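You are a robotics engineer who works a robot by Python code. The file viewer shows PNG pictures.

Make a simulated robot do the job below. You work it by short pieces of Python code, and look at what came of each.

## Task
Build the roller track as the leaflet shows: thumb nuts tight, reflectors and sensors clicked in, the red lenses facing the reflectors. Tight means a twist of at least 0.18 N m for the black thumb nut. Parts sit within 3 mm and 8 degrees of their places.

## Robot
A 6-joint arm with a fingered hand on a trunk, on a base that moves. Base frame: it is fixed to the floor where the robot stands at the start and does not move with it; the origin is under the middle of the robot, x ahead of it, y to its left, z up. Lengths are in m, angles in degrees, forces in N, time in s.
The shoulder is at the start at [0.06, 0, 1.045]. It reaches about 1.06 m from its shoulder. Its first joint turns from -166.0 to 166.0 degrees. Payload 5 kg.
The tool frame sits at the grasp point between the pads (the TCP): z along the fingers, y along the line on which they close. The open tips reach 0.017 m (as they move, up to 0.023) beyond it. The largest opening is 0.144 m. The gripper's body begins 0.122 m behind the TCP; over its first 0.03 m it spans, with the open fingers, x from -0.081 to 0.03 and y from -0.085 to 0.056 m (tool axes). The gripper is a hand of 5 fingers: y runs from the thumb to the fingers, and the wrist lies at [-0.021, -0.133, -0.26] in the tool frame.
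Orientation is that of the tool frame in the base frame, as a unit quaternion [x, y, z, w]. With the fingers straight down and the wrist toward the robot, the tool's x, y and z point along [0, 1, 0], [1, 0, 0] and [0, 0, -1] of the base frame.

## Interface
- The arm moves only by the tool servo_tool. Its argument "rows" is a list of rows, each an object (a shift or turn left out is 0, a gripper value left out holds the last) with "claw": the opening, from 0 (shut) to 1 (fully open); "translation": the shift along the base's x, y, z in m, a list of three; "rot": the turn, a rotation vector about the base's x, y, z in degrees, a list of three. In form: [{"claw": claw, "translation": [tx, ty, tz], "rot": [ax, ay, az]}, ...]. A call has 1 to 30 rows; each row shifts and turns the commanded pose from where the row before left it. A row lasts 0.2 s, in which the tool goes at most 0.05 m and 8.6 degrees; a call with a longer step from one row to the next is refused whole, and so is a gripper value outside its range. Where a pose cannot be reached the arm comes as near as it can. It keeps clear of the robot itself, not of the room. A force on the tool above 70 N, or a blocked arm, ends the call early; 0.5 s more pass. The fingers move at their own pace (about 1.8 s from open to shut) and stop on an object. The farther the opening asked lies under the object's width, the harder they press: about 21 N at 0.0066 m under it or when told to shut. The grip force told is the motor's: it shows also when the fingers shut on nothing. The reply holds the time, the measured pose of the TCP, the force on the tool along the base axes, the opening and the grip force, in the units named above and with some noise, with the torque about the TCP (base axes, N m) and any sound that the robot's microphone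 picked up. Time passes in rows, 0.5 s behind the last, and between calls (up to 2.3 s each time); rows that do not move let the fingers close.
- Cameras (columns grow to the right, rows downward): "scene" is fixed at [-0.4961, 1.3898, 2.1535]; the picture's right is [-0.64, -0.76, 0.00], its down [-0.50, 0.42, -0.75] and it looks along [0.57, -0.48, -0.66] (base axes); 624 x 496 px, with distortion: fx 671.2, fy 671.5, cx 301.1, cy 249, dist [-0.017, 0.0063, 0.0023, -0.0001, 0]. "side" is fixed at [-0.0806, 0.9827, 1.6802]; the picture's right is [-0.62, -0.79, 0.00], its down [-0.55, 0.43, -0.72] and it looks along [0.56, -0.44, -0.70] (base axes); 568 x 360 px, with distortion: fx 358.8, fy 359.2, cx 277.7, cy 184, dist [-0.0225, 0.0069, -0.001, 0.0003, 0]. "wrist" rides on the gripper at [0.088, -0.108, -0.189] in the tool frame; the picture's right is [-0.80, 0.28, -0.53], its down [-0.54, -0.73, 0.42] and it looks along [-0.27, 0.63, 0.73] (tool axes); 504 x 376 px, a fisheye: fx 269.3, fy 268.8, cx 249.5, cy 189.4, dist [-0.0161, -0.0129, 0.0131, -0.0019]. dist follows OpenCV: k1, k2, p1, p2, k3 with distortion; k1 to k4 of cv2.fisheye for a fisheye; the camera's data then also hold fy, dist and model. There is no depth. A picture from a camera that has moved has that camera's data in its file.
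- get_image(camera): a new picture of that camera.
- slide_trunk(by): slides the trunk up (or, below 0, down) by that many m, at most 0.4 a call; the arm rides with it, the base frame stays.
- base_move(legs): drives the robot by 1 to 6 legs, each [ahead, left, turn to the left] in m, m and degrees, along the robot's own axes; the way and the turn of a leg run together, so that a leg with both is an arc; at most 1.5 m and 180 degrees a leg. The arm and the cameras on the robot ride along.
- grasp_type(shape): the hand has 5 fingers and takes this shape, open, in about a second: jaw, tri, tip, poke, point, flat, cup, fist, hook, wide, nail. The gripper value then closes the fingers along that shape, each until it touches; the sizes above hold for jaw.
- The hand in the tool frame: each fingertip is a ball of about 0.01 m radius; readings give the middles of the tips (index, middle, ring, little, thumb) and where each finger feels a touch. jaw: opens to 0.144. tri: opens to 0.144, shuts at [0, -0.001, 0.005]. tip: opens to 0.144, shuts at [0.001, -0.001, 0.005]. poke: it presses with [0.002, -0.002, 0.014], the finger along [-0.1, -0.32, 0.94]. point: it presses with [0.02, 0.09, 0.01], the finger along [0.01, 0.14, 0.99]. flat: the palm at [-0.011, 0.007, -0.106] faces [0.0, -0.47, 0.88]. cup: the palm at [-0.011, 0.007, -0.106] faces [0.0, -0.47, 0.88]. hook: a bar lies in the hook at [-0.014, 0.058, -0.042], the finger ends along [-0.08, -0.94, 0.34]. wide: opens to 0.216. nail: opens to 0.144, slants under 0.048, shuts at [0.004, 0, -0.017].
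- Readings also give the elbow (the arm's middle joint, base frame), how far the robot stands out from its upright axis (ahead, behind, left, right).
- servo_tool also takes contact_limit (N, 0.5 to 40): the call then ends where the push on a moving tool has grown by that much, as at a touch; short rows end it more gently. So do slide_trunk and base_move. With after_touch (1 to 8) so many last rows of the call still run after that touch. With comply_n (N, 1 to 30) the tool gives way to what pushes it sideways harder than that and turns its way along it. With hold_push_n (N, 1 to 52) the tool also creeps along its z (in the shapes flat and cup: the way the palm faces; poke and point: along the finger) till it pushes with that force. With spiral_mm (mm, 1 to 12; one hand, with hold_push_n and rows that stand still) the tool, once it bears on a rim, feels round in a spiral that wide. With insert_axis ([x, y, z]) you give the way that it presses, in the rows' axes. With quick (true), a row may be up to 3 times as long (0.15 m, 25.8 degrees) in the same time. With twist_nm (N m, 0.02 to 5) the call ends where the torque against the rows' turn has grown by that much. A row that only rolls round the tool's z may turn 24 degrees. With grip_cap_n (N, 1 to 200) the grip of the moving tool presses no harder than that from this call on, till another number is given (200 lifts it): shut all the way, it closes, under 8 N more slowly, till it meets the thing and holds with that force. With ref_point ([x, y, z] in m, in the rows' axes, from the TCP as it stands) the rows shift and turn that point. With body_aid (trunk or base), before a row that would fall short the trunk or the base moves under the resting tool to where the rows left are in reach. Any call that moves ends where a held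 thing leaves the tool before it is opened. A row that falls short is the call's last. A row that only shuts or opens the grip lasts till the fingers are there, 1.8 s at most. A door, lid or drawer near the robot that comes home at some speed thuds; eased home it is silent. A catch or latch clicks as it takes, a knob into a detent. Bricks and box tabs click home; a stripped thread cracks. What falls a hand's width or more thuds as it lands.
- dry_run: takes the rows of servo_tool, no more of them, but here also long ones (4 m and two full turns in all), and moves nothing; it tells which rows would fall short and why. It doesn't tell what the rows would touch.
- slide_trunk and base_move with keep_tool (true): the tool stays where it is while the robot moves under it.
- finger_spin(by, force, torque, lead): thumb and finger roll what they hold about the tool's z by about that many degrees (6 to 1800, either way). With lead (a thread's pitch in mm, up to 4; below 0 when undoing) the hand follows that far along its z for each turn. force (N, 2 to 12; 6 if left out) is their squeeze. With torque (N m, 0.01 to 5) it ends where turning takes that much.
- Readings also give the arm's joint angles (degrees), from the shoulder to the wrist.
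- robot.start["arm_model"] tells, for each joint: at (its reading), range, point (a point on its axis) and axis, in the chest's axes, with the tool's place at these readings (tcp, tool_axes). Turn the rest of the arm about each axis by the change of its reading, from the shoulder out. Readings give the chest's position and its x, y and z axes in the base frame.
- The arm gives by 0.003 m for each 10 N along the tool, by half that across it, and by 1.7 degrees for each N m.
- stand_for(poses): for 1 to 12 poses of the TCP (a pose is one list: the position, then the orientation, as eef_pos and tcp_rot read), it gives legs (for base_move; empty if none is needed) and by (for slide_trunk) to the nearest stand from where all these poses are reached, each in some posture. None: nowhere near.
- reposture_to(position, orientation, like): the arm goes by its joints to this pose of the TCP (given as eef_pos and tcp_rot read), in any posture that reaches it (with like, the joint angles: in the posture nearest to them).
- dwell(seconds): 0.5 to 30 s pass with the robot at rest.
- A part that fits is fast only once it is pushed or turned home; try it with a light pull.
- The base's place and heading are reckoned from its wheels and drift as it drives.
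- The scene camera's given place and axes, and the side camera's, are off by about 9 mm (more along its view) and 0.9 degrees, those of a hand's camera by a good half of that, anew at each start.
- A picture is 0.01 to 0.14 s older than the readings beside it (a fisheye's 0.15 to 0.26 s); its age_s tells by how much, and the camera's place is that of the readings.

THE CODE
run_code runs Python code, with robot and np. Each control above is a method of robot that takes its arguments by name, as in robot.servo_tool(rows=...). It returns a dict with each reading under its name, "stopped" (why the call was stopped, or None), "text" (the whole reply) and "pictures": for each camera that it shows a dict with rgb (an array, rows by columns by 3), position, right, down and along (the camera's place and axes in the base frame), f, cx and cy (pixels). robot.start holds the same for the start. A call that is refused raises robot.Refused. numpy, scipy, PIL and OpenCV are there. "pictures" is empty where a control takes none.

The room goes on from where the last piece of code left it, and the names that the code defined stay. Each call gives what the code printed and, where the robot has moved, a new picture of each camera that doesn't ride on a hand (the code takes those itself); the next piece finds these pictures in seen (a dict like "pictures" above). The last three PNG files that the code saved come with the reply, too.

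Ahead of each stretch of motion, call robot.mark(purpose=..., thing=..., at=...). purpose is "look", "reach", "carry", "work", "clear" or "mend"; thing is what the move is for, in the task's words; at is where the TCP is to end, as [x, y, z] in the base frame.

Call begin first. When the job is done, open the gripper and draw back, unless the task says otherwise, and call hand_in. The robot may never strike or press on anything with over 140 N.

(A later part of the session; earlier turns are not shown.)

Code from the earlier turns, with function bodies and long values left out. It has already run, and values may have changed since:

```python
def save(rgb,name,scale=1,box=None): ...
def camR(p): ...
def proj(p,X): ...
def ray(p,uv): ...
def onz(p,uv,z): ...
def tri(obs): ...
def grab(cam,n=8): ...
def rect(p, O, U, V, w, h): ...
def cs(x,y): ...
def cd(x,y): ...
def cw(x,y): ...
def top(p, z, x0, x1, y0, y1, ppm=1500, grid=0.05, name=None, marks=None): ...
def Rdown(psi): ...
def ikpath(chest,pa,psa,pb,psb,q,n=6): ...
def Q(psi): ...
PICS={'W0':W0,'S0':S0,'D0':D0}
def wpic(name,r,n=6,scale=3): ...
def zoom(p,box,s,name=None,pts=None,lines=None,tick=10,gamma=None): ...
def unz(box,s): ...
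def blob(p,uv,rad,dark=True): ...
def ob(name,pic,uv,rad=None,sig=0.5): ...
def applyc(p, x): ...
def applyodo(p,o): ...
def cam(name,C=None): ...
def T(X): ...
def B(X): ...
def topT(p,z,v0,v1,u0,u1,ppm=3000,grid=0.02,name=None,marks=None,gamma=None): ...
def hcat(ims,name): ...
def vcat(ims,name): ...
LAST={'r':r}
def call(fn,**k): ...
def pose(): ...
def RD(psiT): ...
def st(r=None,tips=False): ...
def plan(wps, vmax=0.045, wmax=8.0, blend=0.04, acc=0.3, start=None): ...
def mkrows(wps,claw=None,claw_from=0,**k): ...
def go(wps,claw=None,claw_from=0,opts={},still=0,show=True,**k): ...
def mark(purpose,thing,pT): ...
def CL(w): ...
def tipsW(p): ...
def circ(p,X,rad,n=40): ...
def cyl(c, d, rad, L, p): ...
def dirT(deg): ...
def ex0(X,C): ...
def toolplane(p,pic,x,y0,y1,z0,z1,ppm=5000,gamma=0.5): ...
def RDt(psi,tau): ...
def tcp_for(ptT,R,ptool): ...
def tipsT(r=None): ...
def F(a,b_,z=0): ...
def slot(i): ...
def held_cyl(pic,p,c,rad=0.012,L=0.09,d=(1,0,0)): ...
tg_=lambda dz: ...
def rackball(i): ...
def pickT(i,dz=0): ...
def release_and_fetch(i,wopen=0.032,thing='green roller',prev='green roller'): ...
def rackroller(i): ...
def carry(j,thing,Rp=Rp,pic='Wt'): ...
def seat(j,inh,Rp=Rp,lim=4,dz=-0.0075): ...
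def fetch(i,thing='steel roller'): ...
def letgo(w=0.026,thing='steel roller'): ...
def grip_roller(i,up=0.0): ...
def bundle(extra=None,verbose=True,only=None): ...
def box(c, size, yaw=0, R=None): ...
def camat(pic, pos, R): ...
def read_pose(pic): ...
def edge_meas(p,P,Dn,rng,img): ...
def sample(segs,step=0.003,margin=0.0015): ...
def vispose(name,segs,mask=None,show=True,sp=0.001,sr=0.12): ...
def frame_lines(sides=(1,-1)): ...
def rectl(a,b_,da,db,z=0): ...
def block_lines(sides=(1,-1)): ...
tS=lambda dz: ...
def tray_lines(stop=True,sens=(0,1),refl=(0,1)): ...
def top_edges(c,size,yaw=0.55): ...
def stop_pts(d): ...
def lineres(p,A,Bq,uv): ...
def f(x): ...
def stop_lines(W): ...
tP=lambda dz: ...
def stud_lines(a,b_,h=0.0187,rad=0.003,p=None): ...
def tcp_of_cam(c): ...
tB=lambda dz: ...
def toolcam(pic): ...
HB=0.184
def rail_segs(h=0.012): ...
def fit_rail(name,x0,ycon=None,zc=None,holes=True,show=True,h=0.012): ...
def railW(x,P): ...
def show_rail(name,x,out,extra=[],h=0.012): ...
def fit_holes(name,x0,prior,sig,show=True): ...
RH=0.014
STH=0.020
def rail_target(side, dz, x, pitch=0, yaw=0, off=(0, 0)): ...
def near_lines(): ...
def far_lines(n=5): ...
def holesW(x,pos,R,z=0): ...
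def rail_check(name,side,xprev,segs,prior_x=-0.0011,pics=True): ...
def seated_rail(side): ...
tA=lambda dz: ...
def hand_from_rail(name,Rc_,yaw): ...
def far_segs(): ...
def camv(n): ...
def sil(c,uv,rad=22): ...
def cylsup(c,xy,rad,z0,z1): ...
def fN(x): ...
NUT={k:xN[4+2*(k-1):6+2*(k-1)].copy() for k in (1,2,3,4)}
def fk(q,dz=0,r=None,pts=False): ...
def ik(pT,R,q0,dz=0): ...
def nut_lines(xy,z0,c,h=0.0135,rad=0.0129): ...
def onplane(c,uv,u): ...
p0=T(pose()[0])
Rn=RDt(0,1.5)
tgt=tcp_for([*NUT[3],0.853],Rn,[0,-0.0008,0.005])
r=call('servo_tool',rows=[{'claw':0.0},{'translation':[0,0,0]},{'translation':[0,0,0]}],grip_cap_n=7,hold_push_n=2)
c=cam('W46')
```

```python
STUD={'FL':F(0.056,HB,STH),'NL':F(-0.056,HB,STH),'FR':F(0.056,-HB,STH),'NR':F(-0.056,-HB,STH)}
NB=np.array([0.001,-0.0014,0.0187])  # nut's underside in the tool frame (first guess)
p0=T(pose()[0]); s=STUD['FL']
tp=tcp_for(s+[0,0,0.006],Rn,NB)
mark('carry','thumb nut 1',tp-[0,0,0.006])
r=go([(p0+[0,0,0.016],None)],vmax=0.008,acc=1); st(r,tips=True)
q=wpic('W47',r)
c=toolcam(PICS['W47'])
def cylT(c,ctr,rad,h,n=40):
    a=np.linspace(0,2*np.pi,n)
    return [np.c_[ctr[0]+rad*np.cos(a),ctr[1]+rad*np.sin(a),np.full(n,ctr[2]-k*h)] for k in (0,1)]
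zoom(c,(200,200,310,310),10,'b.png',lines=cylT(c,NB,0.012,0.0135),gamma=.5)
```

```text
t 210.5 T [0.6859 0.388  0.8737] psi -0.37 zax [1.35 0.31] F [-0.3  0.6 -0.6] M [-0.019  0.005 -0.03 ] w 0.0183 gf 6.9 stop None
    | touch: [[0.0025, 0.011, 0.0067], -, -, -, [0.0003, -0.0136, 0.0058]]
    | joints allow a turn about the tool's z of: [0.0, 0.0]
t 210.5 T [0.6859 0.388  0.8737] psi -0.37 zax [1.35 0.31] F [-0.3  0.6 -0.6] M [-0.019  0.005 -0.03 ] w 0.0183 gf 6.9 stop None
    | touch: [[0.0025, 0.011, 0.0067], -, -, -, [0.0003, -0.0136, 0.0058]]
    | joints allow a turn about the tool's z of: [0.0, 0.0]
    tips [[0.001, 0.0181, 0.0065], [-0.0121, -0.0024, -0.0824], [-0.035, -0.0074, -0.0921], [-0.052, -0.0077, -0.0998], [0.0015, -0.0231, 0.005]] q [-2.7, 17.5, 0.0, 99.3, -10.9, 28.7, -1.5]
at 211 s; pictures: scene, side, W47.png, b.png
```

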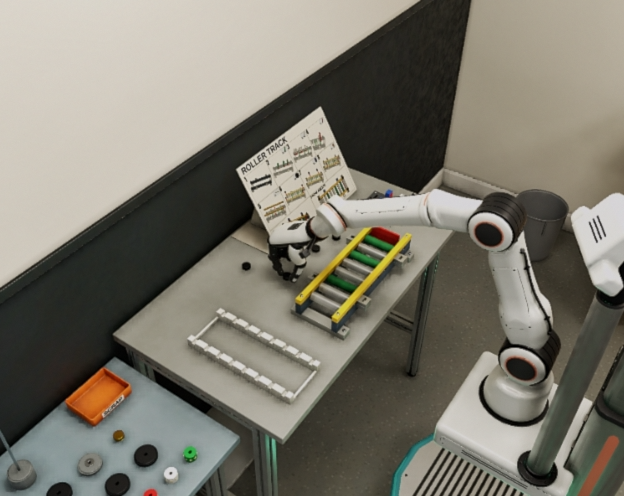

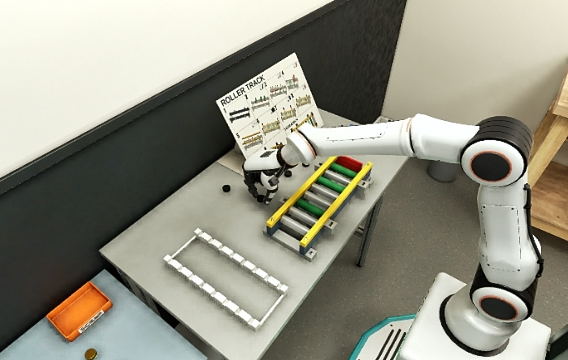

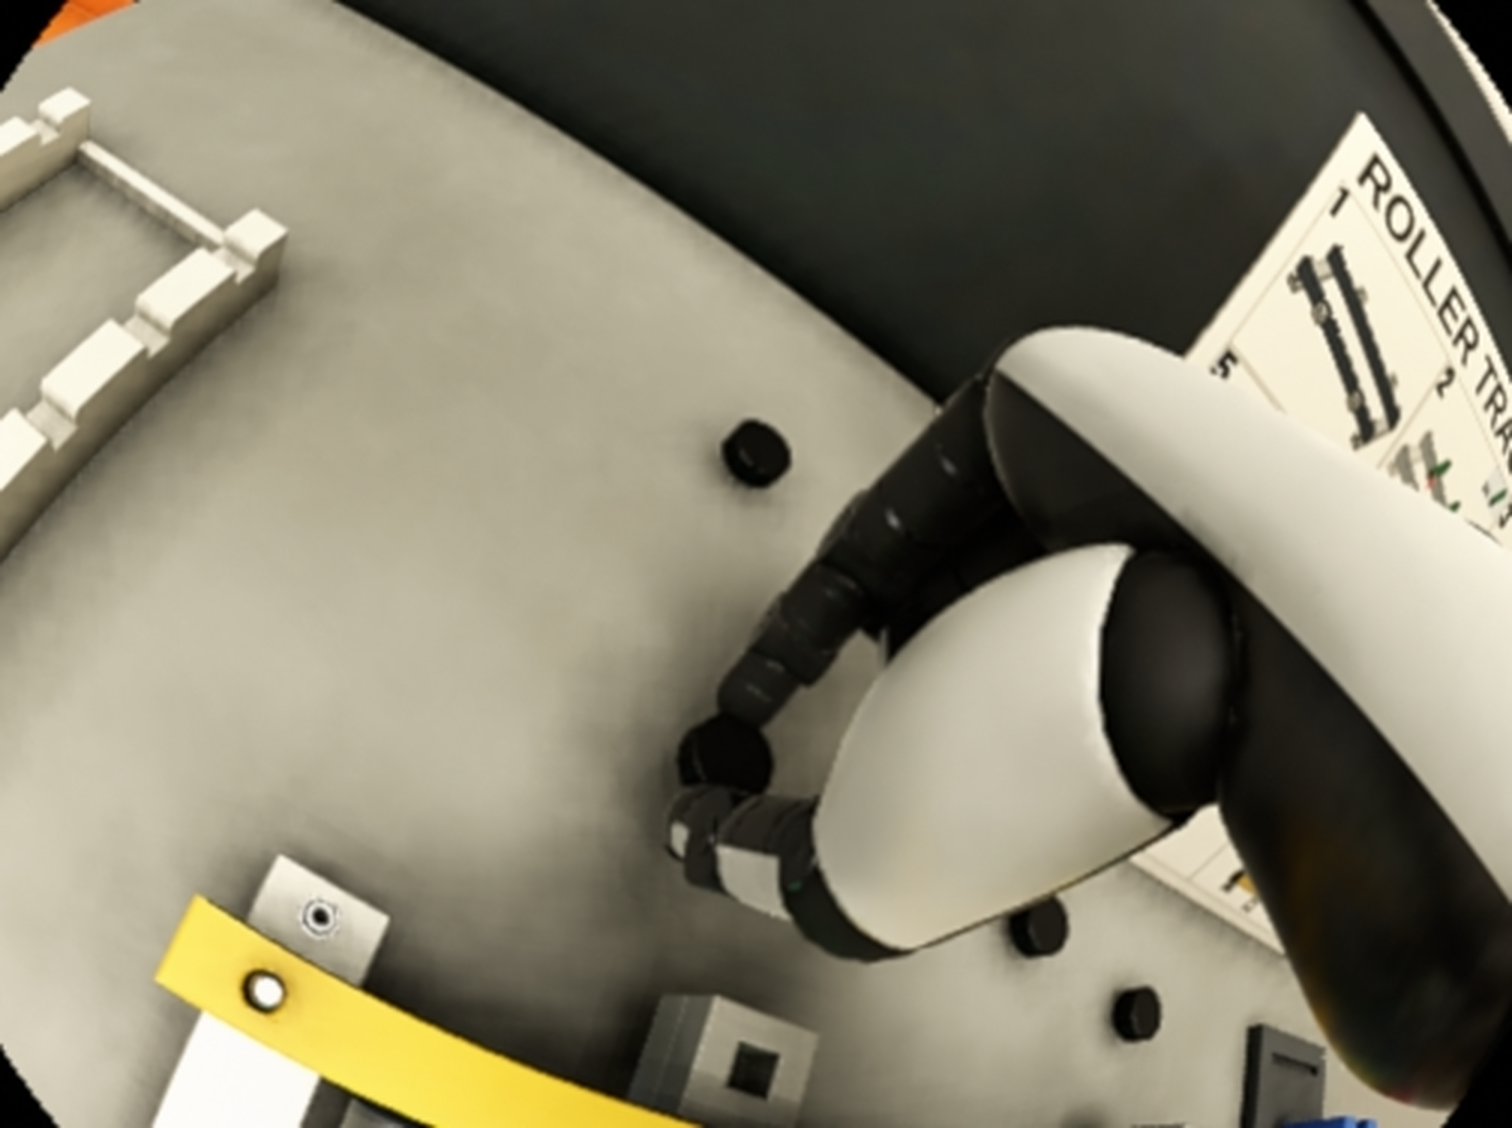

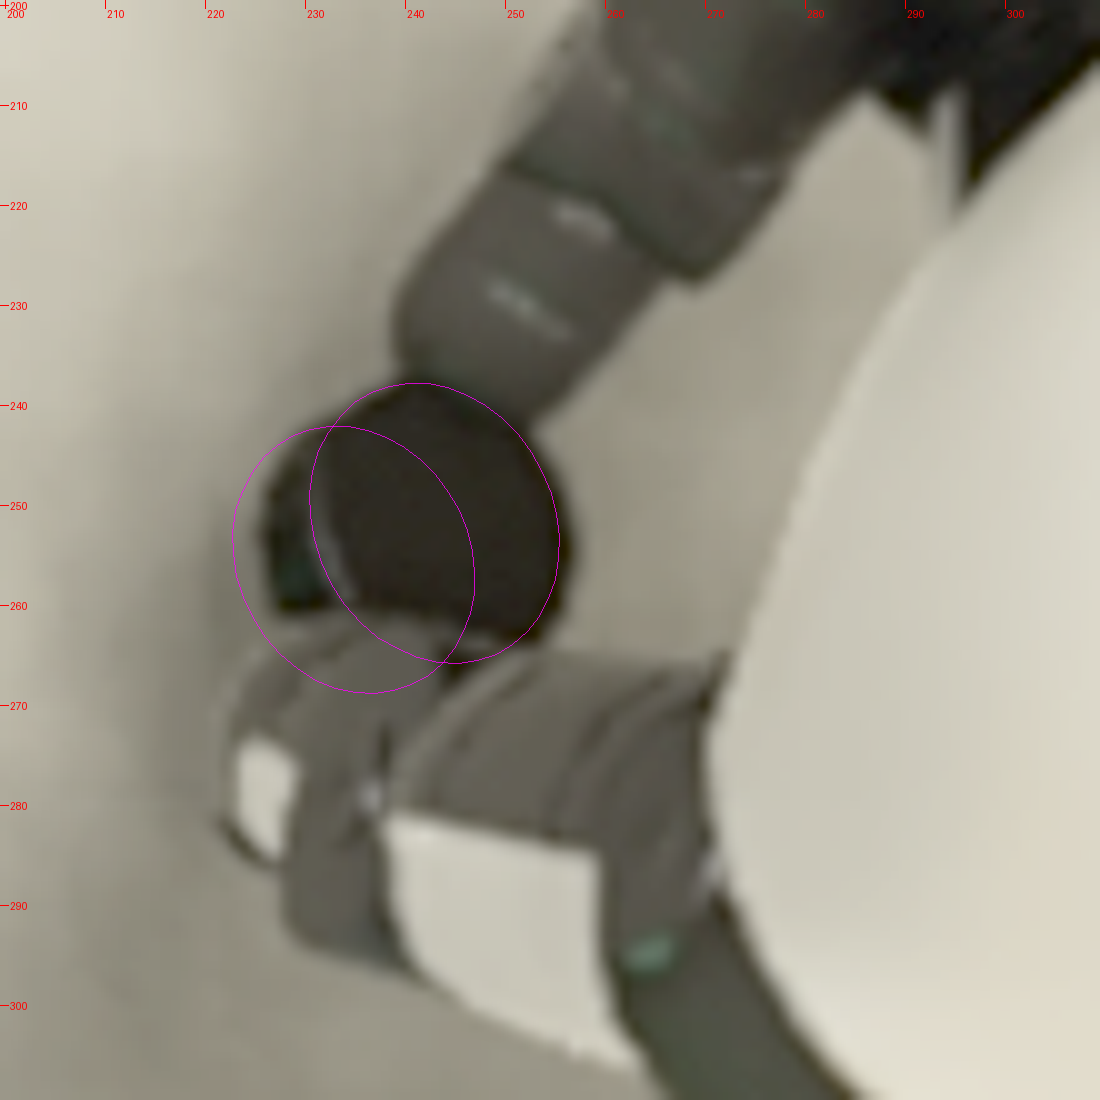

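```python
NB=np.array([0.0006,-0.0013,0.0186]); Rn=RDt(8,1.5)
tp=tcp_for(s+[0,0,0.006],Rn,NB); p0=T(pose()[0])
r=go([(p0+[-0.005,0.005,0.075],None),((tp[0]+0.015,tp[1]-0.012,0.962),Rn),(tp,Rn)],vmax=0.03,acc=0.3,blend=0.03); st(r,tips=True)
q=wpic('W48',r)
PICS['S48']=grab('scene',16);PICS['D48']=grab('side',16)
```

```text
t 213.0 T [0.5765 0.4664 0.9421] psi 8.00 zax [1.4  0.32] F [-0.1 -0.3 -0.1] M [-0.019  0.005  0.01 ] w 0.0186 gf 6.6 stop None
    | touch: [[0.0027, 0.0114, 0.0057], -, -, -, [-0.0002, -0.0137, 0.0054]]
    | joints allow a turn about the tool's z of: [140.0, 0.0]
t 213.0 T [0.5765 0.4664 0.9421] psi 8.00 zax [1.4  0.32] F [-0.1 -0.3 -0.1] M [-0.019  0.005  0.01 ] w 0.0186 gf 6.6 stop None
    | touch: [[0.0027, 0.0114, 0.0057], -, -, -, [-0.0002, -0.0137, 0.0054]]
    | joints allow a turn about the tool's z of: [140.0, 0.0]
    tips [[0.001, 0.0192, 0.0059], [-0.0121, -0.0024, -0.0824], [-0.0356, -0.0063, -0.0927], [-0.052, -0.0077, -0.0998], [0.0015, -0.0231, 0.005]] q [-11.4, -0.7, 0.0, 111.5, -12.8, 35.8, -3.6]
at 213 s; pictures: scene, side, W48.png
```

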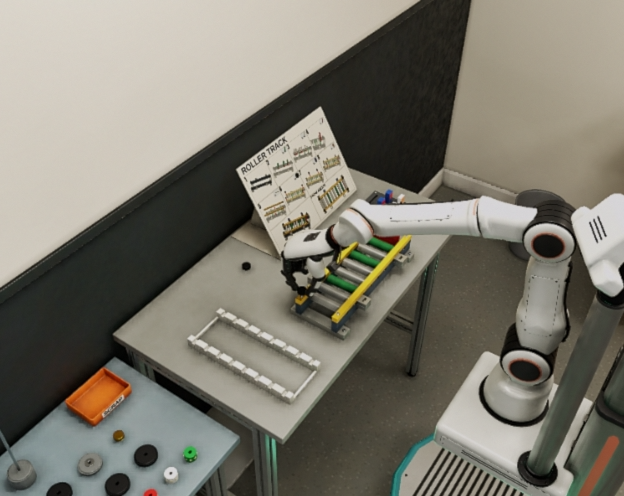

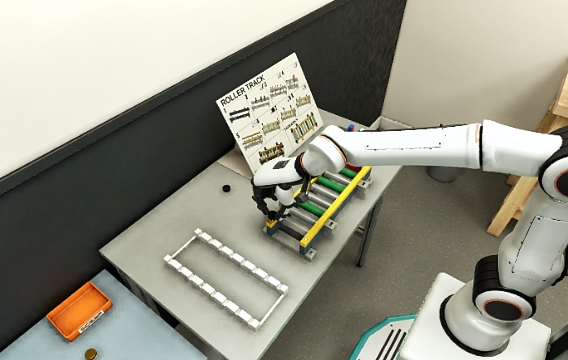

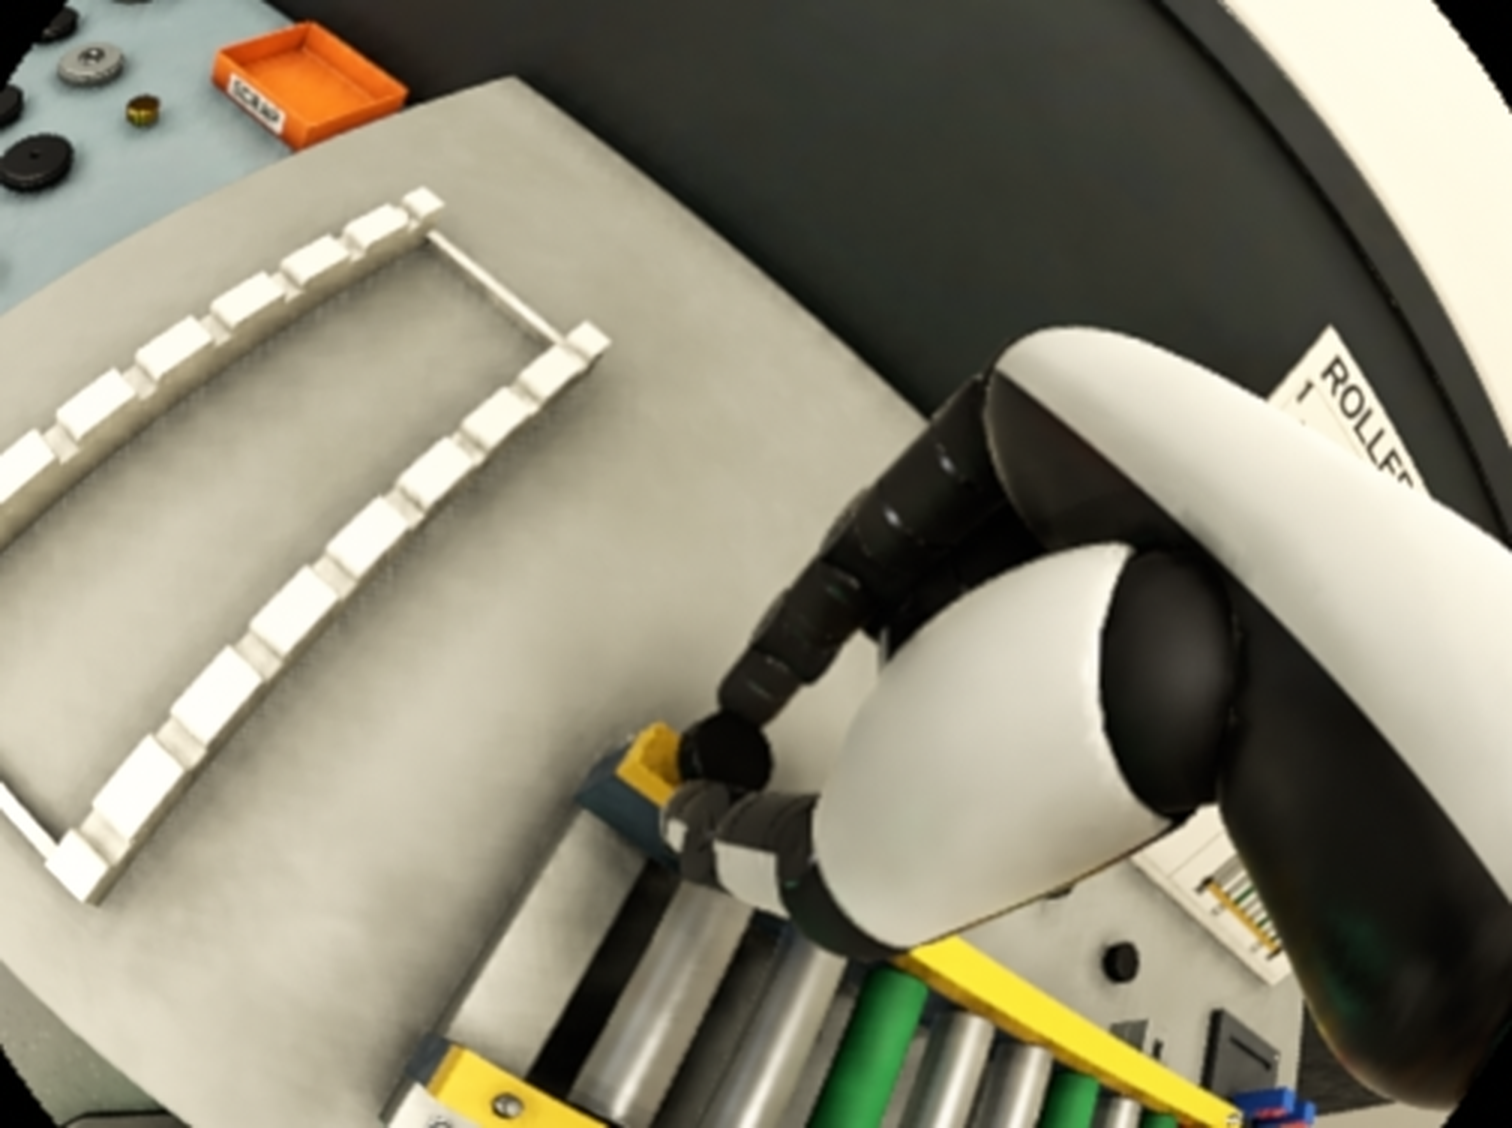

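```python
def plate_end(side,e,depth=0.036):
    a0,a1=side*0.048,side*0.064; b=e*0.2
    return [B([F(a0,b,0),F(a0,b,-depth)]),B([F(a1,b,0),F(a1,b,-depth)])]
def rail_end(side,e,L=0.03):
    a0,a1=side*0.048,side*0.064; b=e*0.2
    return [B([F(a0,b-e*L,RH),F(a0,b,RH),F(a1,b,RH),F(a1,b-e*L,RH)]),B([F(a0,b,0),F(a0,b,RH)]),B([F(a1,b,0),F(a1,b,RH)]),B([F(a0,b,0),F(a1,b,0)])]
c=cam('W48'); pos,R=read_pose(PICS['W48'])
def nutW(pos,R,nb,h=0.0095,rad=0.012,top=0.0138):
    return [pos+R.apply(l) for l in cylT(None,nb-[0,0,top-h],rad,h)]
L=plate_end(1,1)+rail_end(1,1)+[B([F(0.048,0.2,0),F(0.048,0.15,0)])]+stud_lines(0.056,HB,STH,p=c)+nutW(pos,R,NB)+plate_end(-1,1)+rail_end(-1,1)+stud_lines(-0.056,HB,STH,p=c)
zoom(c,(185,225,270,295),16,'a.png',lines=L,gamma=.6)
zoom(c,(125,335,200,376),16,'b.png',lines=L,gamma=.6)
ims=[]
for n in ('W44','W45','W47'):
    cc=cam(n); uv=proj(cc,[B(STUD['FL'])])[0].astype(int)
    ims.append(zoom(cc,(uv[0]-42,uv[1]-40,uv[0]+20,uv[1]+25),8,lines=rail_end(1,1)+stud_lines(0.056,HB,STH,p=cc)[-2:-1]))
hcat(ims,'c.png')
```

```text
at 213 s; pictures: a.png, b.png, c.png
```

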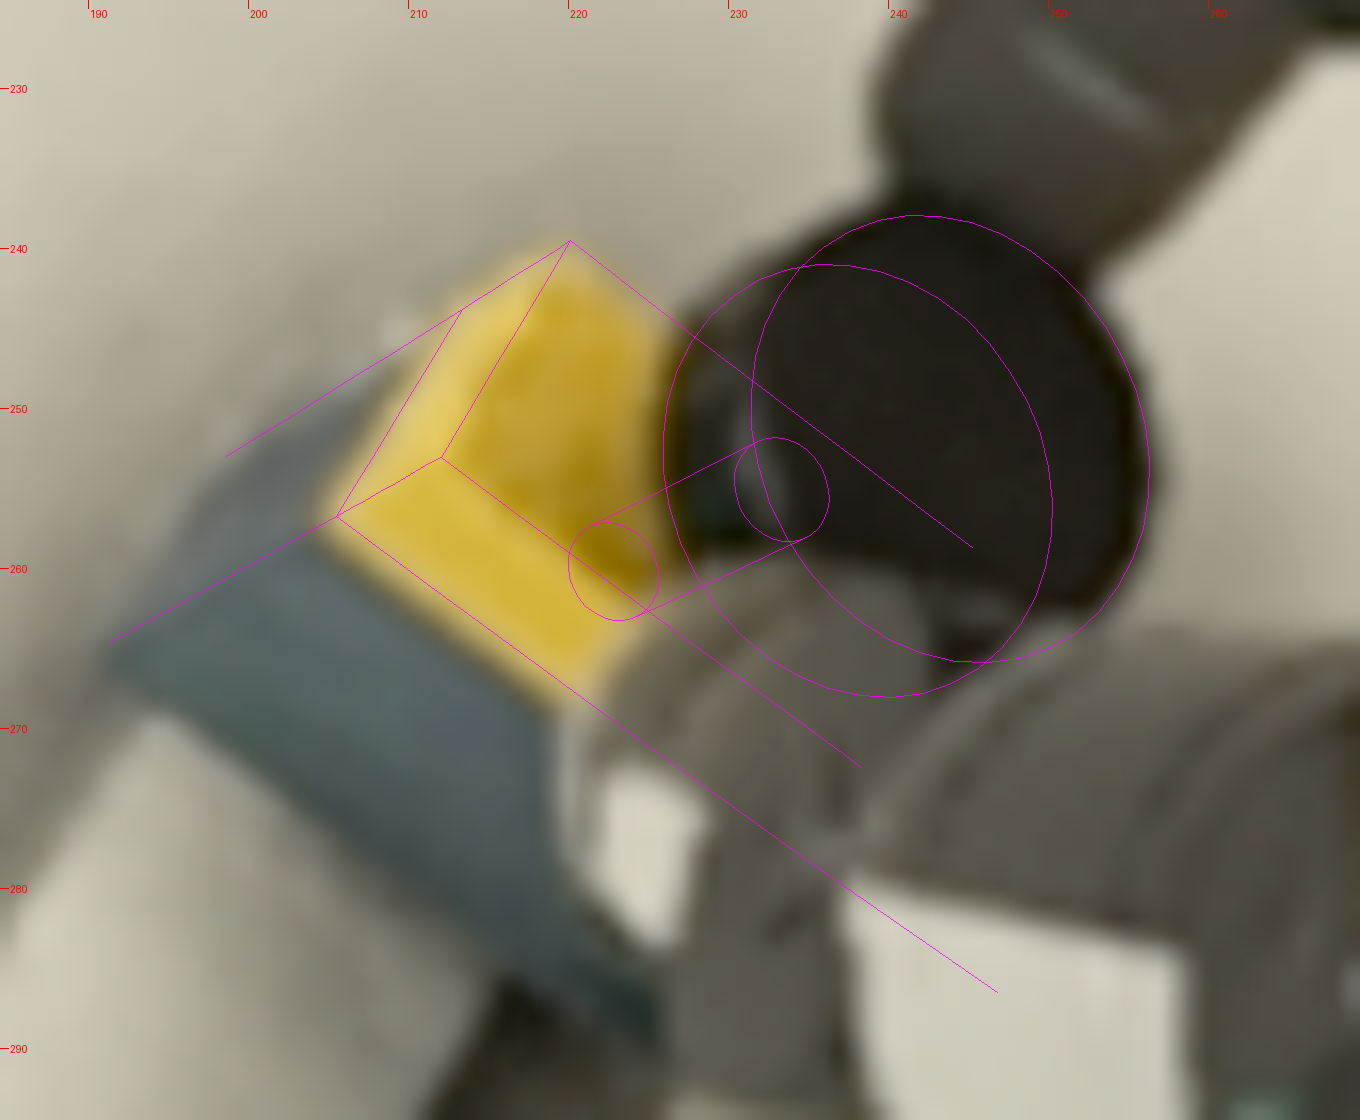

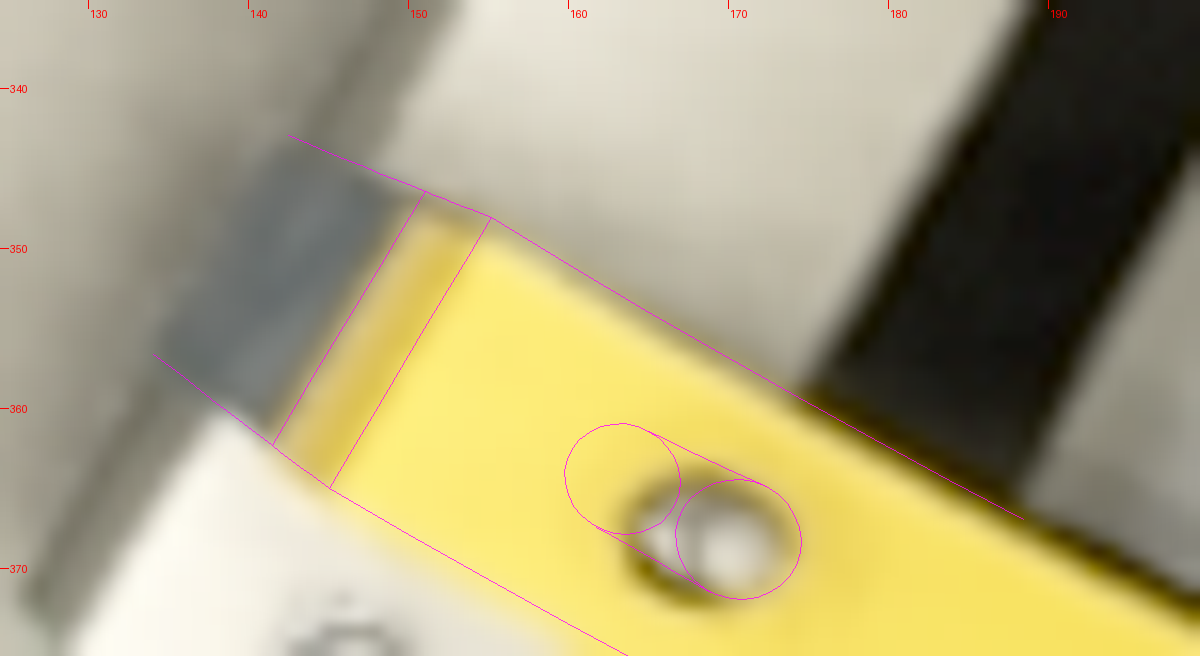

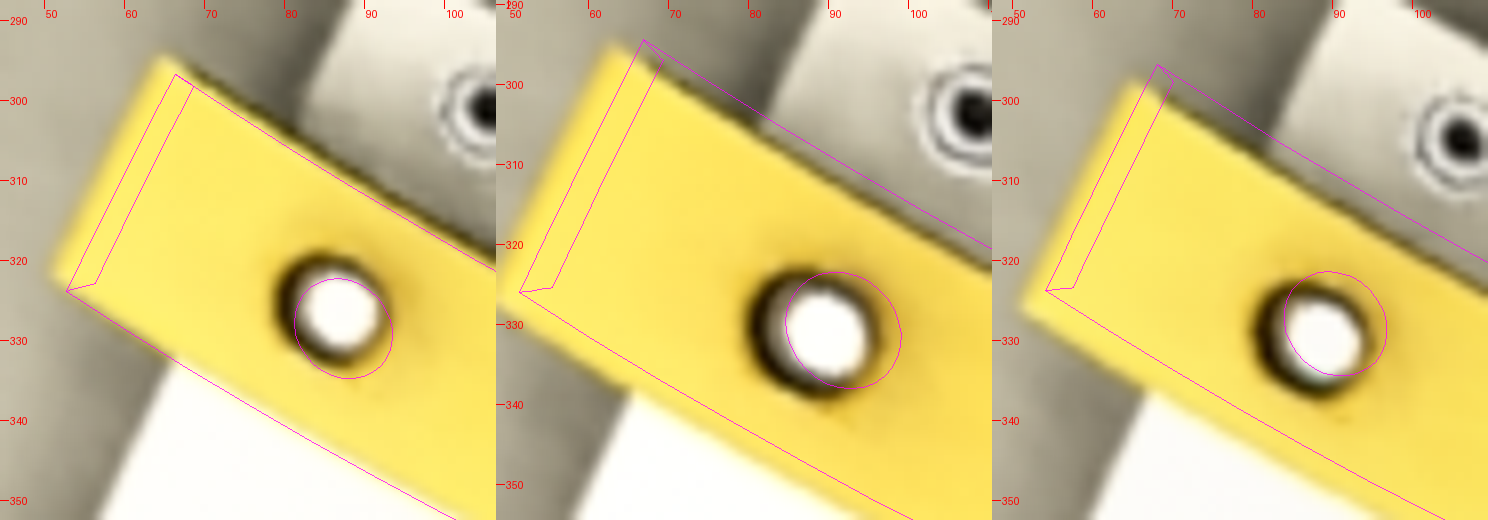

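```python
def cut(L,a=0,b=1): return [l for l in L]
segsFL=[plate_end(1,1)[0],plate_end(1,1)[1],B([F(0.048,0.2,0),F(0.048,0.185,0)]),B([F(0.048,0.2,-0.038),F(0.064,0.2,-0.038)]),B([F(0.048,0.2,0),F(0.064,0.2,0)]),B([F(0.064,0.2,0),F(0.064,0.2,RH),F(0.064,0.194,RH)]),
        B([F(-0.048,0.2,RH),F(-0.048,0.17,RH)]),B([F(-0.048,0.2,0),F(-0.064,0.2,0)]),B([F(-0.064,0.2,0),F(-0.064,0.2,-0.036)]),B([F(0.064,0.0,RH),F(0.064,-0.15,RH)]),B([F(0.048,0.03,0),F(0.048,-0.15,0)])]
p,pos,R=vispose('W48',segsFL,sr=0.05)
print('nut bottom - stud top',np.round((T(pos+R.apply(NB))-STUD['FL'])*1000,1))
zoom(p,(120,225,420,376),5,'a.png',lines=segsFL,gamma=.6)
ims=[]
for n in ('S48','D48'):
    c=cam(n); uv=proj(c,[B(STUD['FL'])])[0].astype(int); w=16
    ims.append(zoom(c,(uv[0]-w,uv[1]-w-4,uv[0]+w,uv[1]+w-4),24,lines=nutW(pos,R,NB)+rail_end(1,1)+stud_lines(0.056,HB,STH,p=c)[:3],gamma=.6))
hcat(ims,'b.png')
```

```text
W48 n 162 med 0.19 shift mm [0.32 0.45 1.49] deg [-0.01  0.    0.02] TCP [0.5765 0.4672 0.9439]
nut bottom - stud top [-1.1 -0.3  6. ]
at 213 s; pictures: a.png, b.png
```

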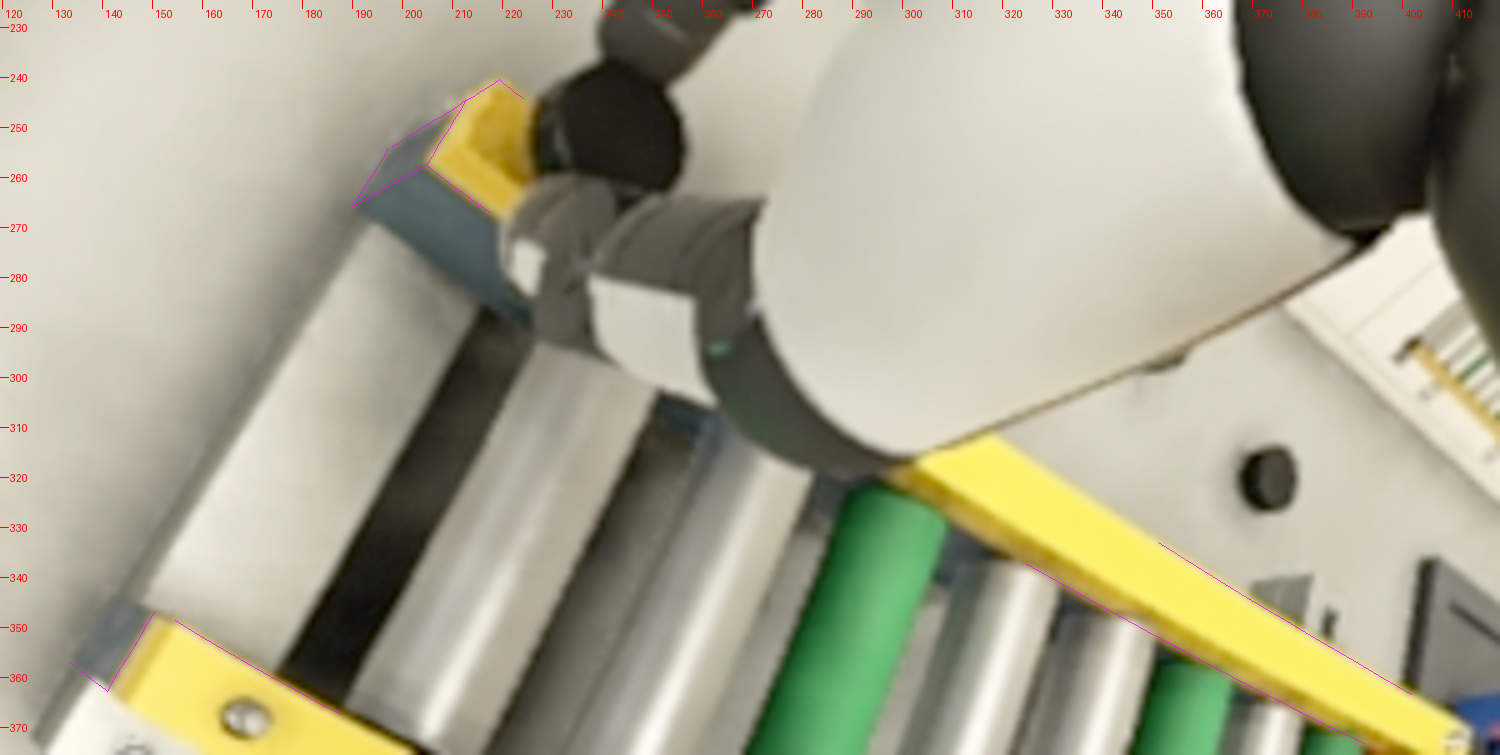

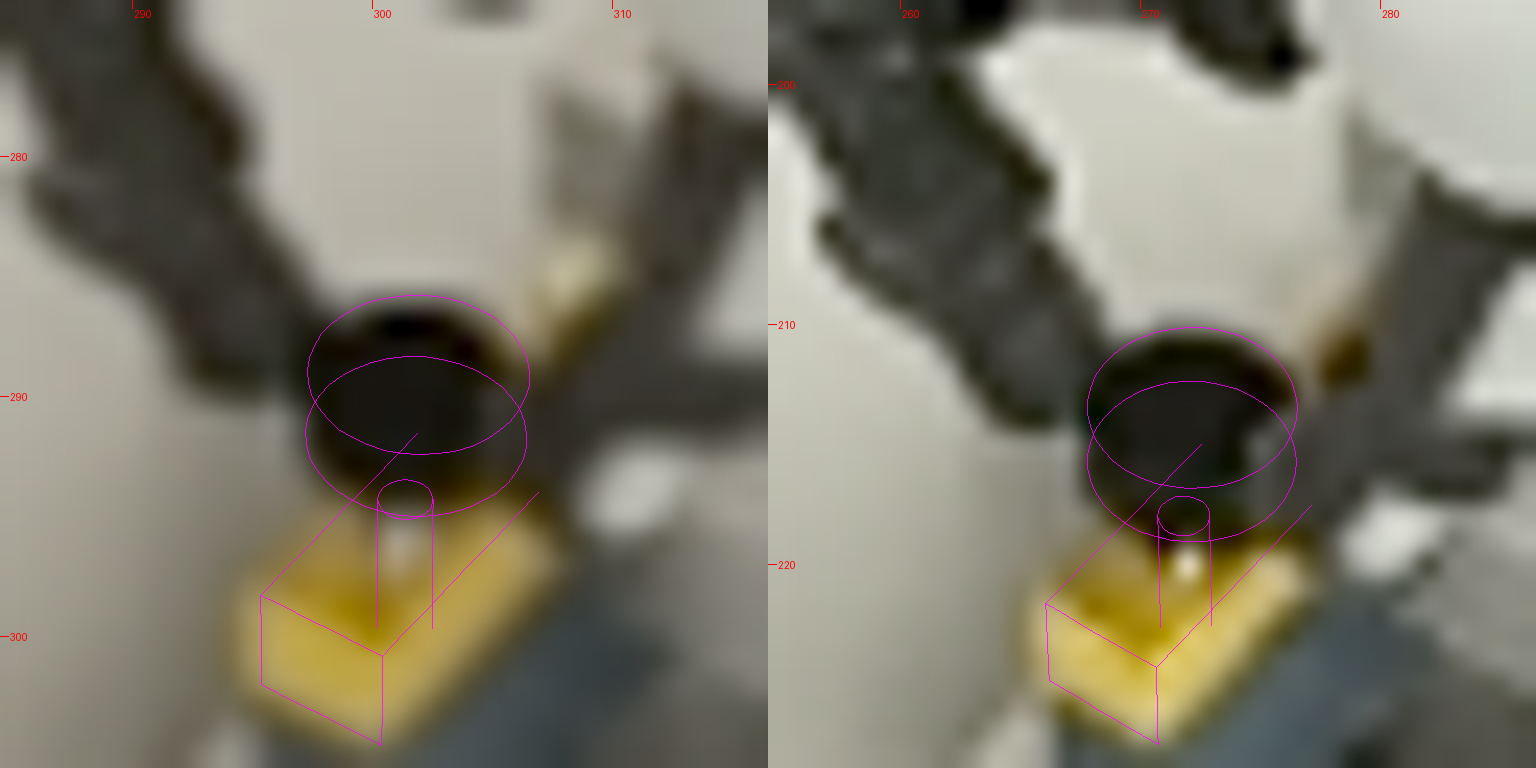

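```python
d=B([0.0006,0.0003,-0.002])
rows=[{'translation':d.tolist()}]+[{'translation':[0,0,-0.0015]}]*2+[{'translation':[0,0,-0.001]}]*8
r=call('servo_tool',rows=rows,contact_limit=2); st(r,tips=True)
q=wpic('W49',r)
p,pos,R=vispose('W49',segsFL,sr=0.05)
print('nut bottom - stud top',np.round((T(pos+R.apply(NB))-STUD['FL'])*1000,1))
PICS['St']=grab('scene',16);PICS['Dt']=grab('side',16)
ims=[zoom(p,(185,225,270,295),11,lines=nutW(pos,R,NB)+rail_end(1,1),gamma=.6)]
for n in ('Dt',):
    c=cam(n); uv=proj(c,[B(STUD['FL'])])[0].astype(int); w=16
    ims.append(zoom(c,(uv[0]-w,uv[1]-w-4,uv[0]+w,uv[1]+w-4),24,lines=nutW(pos,R,NB)+rail_end(1,1)+stud_lines(0.056,HB,STH,p=c)[:3],gamma=.6))
hcat(ims,'W49.png')
```

```text
t 214.3 T [0.578  0.4672 0.9391] psi 8.00 zax [1.31 0.24] F [1.1 0.3 0. ] M [-0.018 -0.068 -0.01 ] w 0.0183 gf 7.2 stop stopped in row 4: the force on the tool changed by as much as was asked; the commanded pose now lies on the row's line, as far along as the tool got
    | touch: [[0.002, 0.0116, 0.0061], -, -, -, [0.0017, -0.0138, 0.0047]]
    | joints allow a turn about the tool's z of: [140.0, 0.0]
    | stopped in row 4: the force on the tool changed by as much as was asked; the commanded pose now lies on the row's line, as far along as the tool got
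    tips [[0.001, 0.0192, 0.0059], [-0.0121, -0.0024, -0.0824], [-0.0356, -0.0063, -0.0927], [-0.052, -0.0077, -0.0998], [0.0005, -0.0217, 0.0049]] q [-11.4, -0.4, 0.0, 111.7, -12.6, 35.4, -3.4]
W49 n 165 med 0.22 shift mm [ 0.08  0.05 -0.08] deg [ 0.    0.   -0.01] TCP [0.5772 0.4674 0.9396]
nut bottom - stud top [-0.5 -0.1  1.6]
at 214 s; pictures: scene, side, W49.png
```

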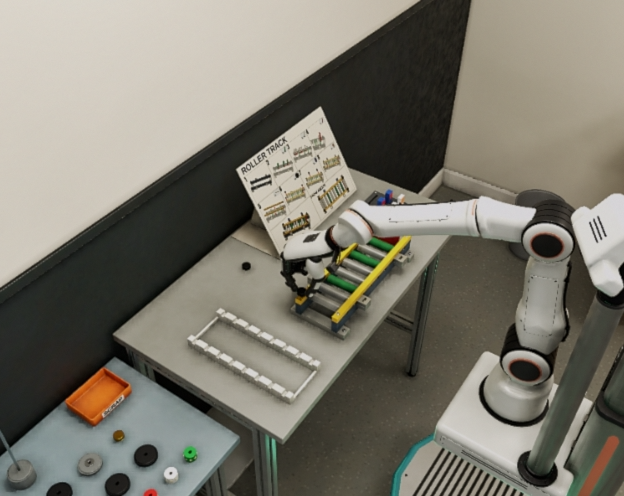

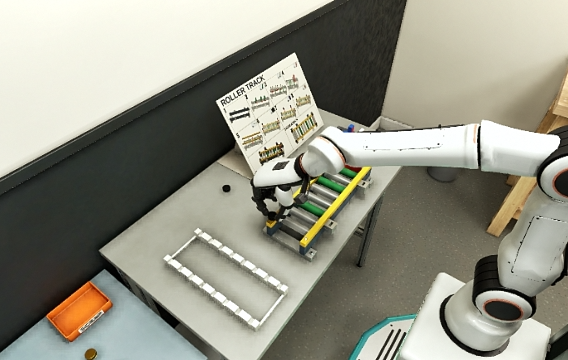

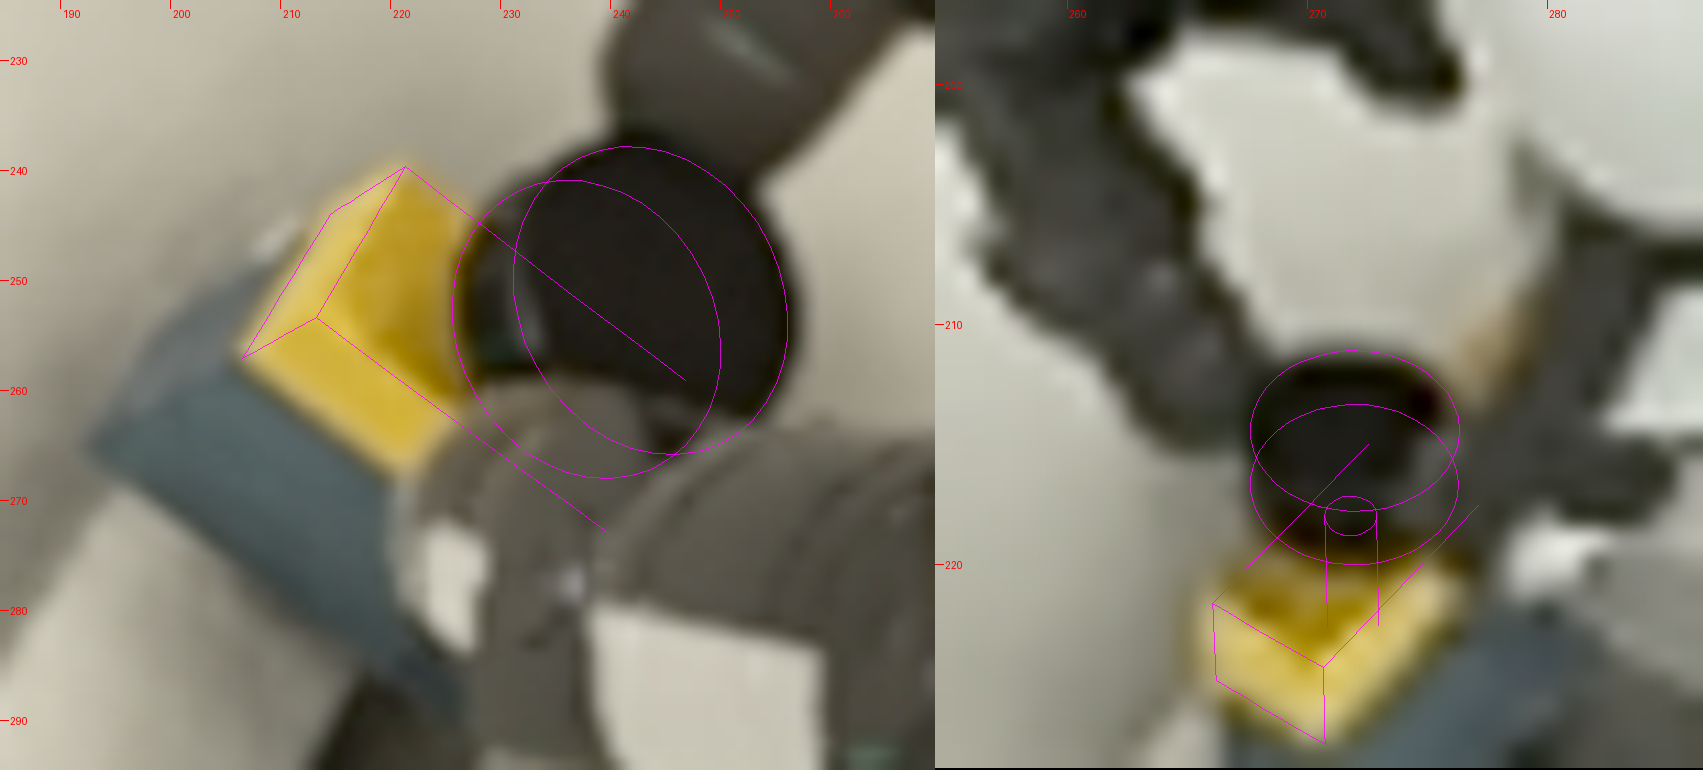

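```python
mark('work','thumb nut 1',T(pose()[0])-[0,0,0.007])
r=call('servo_tool',rows=[{'translation':[0,0,0]}]*4,hold_push_n=3); st(r,tips=True)
def nutview(name,stud,segs,nb=None,cams=('Dt',)):
    nb=NB if nb is None else nb
    q=wpic(name,LAST['r'])
    p,pos,R=vispose(name,segs,sr=0.05)
    print('nut bottom - stud top',np.round((T(pos+R.apply(nb))-STUD[stud])*1000,1))
    side=1 if stud[0]=='F' else -1; e=1 if stud[1]=='L' else -1
    PICS['St']=grab('scene',16);PICS['Dt']=grab('side',16)
    ims=[zoom(p,(195,220,280,295),10,lines=nutW(pos,R,nb)+rail_end(side,e),gamma=.6)]
    for n in cams:
        c=cam(n); uv=proj(c,[B(STUD[stud])])[0].astype(int); w=16
        ims.append(zoom(c,(uv[0]-w,uv[1]-w-4,uv[0]+w,uv[1]+w-4),23,lines=nutW(pos,R,nb)+rail_end(side,e)+stud_lines(side*0.056,e*HB,STH,p=c)[:3],gamma=.6))
    hcat(ims,name+'.png'); return pos,R
pos,R=nutview('W50','FL',segsFL)
```

```text
t 215.3 T [0.5768 0.468  0.9371] psi 8.00 zax [1.4  0.32] F [2.2 1.  3.2] M [-0.019  0.005  0.01 ] w 0.0186 gf 6.9 stop None
    | mean force: [1.43, 0.75, 1.33]
    | touch: [[0.0009, 0.0135, 0.0061], -, -, -, [0.0003, -0.0129, 0.0052]]
    | joints allow a turn about the tool's z of: [140.0, 0.0]
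    tips [[0.0007, 0.0199, 0.0059], [-0.0121, -0.0024, -0.0824], [-0.0356, -0.0063, -0.0927], [-0.052, -0.0077, -0.0998], [0.0013, -0.0213, 0.0042]] q [-11.4, -0.4, 0.0, 112.0, -12.5, 34.8, -3.2]
W50 n 164 med 0.19 shift mm [ 0.45 -0.09  0.84] deg [-0.01  0.    0.02] TCP [0.5769 0.4675 0.9376]
nut bottom - stud top [-0.7  0.1 -0.4]
at 215 s; pictures: scene, side, W50.png
```

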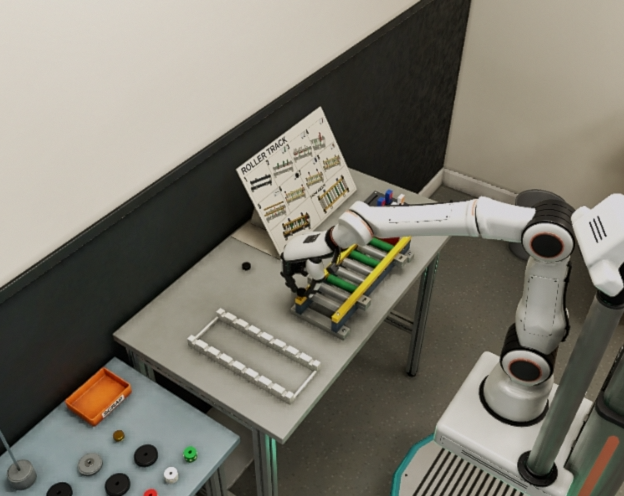

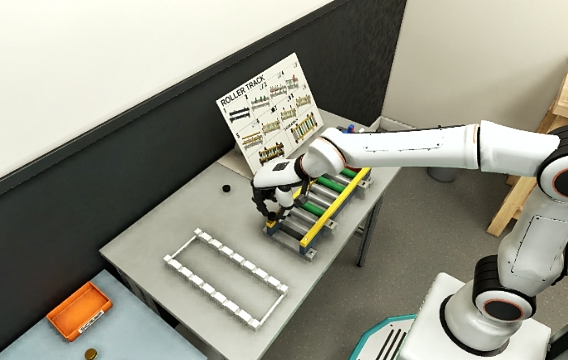

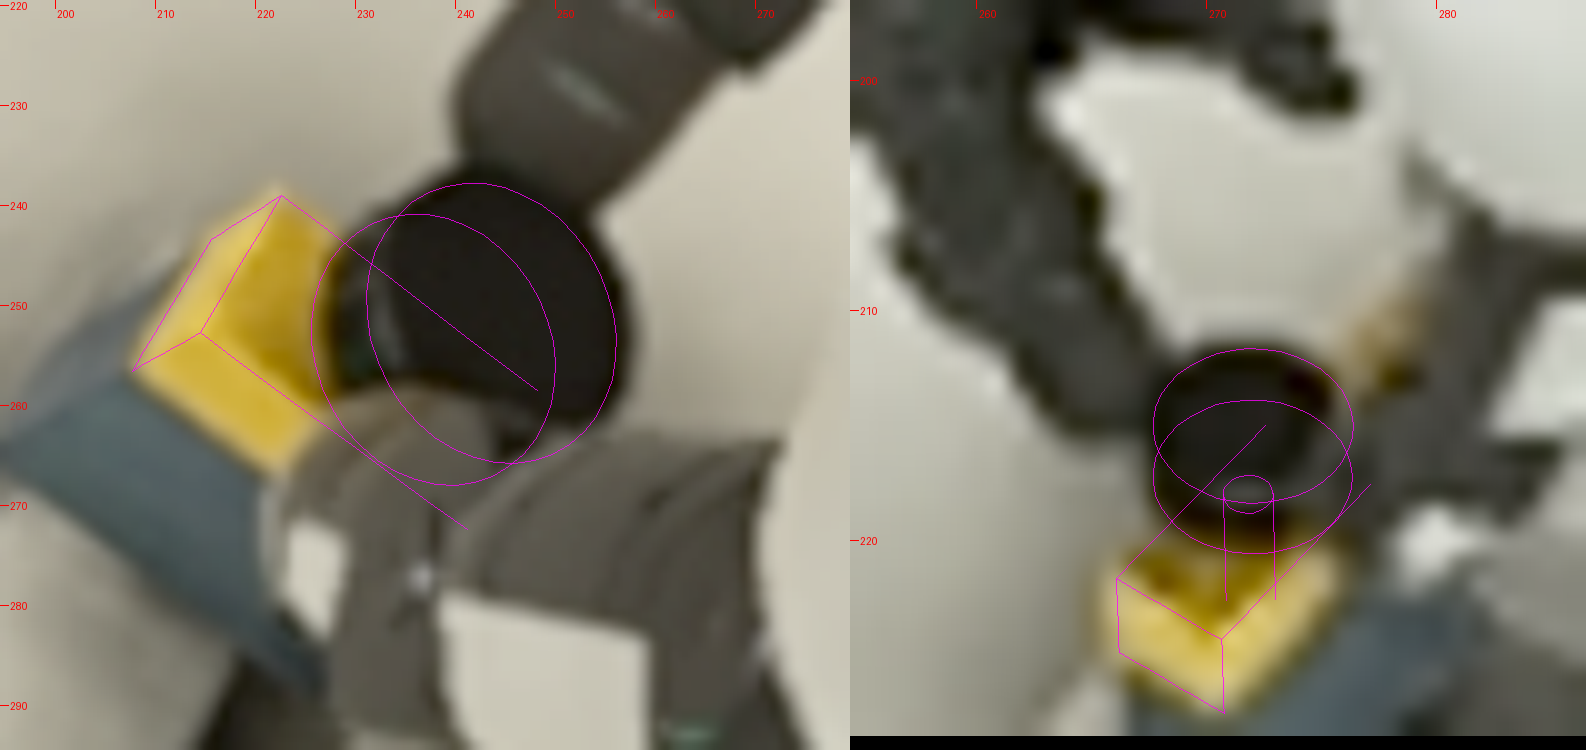

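```python
pos,R=pose()
dR=np.degrees((RDt(8,0.5)*R.inv()).as_rotvec())
r=call('servo_tool',rows=[{'translation':B([0.001,0,0]).tolist(),'rot':dR.tolist()}],ref_point=R.apply([0,0,0.005]).tolist()); st(r,tips=True)
r=call('finger_spin',by=360,force=6,torque=0.25,lead=3); st(r,tips=True)
pos,R=nutview('W51','FL',segsFL)
```

```text
t 215.7 T [0.5773 0.4683 0.9371] psi 8.00 zax [ 0.81 -0.05] F [-0.3 -1.3  2.8] M [-0.038  0.052 -0.02 ] w 0.0187 gf 6.4 stop None
    | touch: [[0.0011, 0.0116, 0.0055], -, -, -, [0.0005, -0.0127, 0.0055]]
    | joints allow a turn about the tool's z of: [140.0, 0.0]
    tips [[0.0007, 0.0199, 0.0059], [-0.0121, -0.0024, -0.0824], [-0.0356, -0.0063, -0.0927], [-0.052, -0.0077, -0.0998], [0.001, -0.0225, 0.0049]] q [-11.6, 0.0, 0.0, 111.4, -13.2, 35.6, -3.0]
t 234.2 T [0.5772 0.4684 0.9321] psi 8.00 zax [ 0.81 -0.05] F [ 0.1 -1.4  0.4] M [ 0.019 -0.005 -0.03 ] w 0.0269 gf 0.0 stop None
    | fingers rolled: 359.0
    | strokes: 9
    tips [[0.0071, 0.0244, 0.0057], [-0.0121, -0.0048, -0.0715], [-0.0351, -0.0087, -0.0824], [-0.0526, -0.0099, -0.0922], [-0.0054, -0.0244, 0.005]] q [-11.5, 0.1, 0.0, 111.8, -13.1, 35.0, -2.9]
W51 n 164 med 0.25 shift mm [ 0.12 -1.15  0.65] deg [ 0.01  0.01 -0.01] TCP [0.5771 0.4674 0.9329]
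nut bottom - stud top [-0.6 -0.2 -5.1]
at 234 s; pictures: scene, side, W51.png
```

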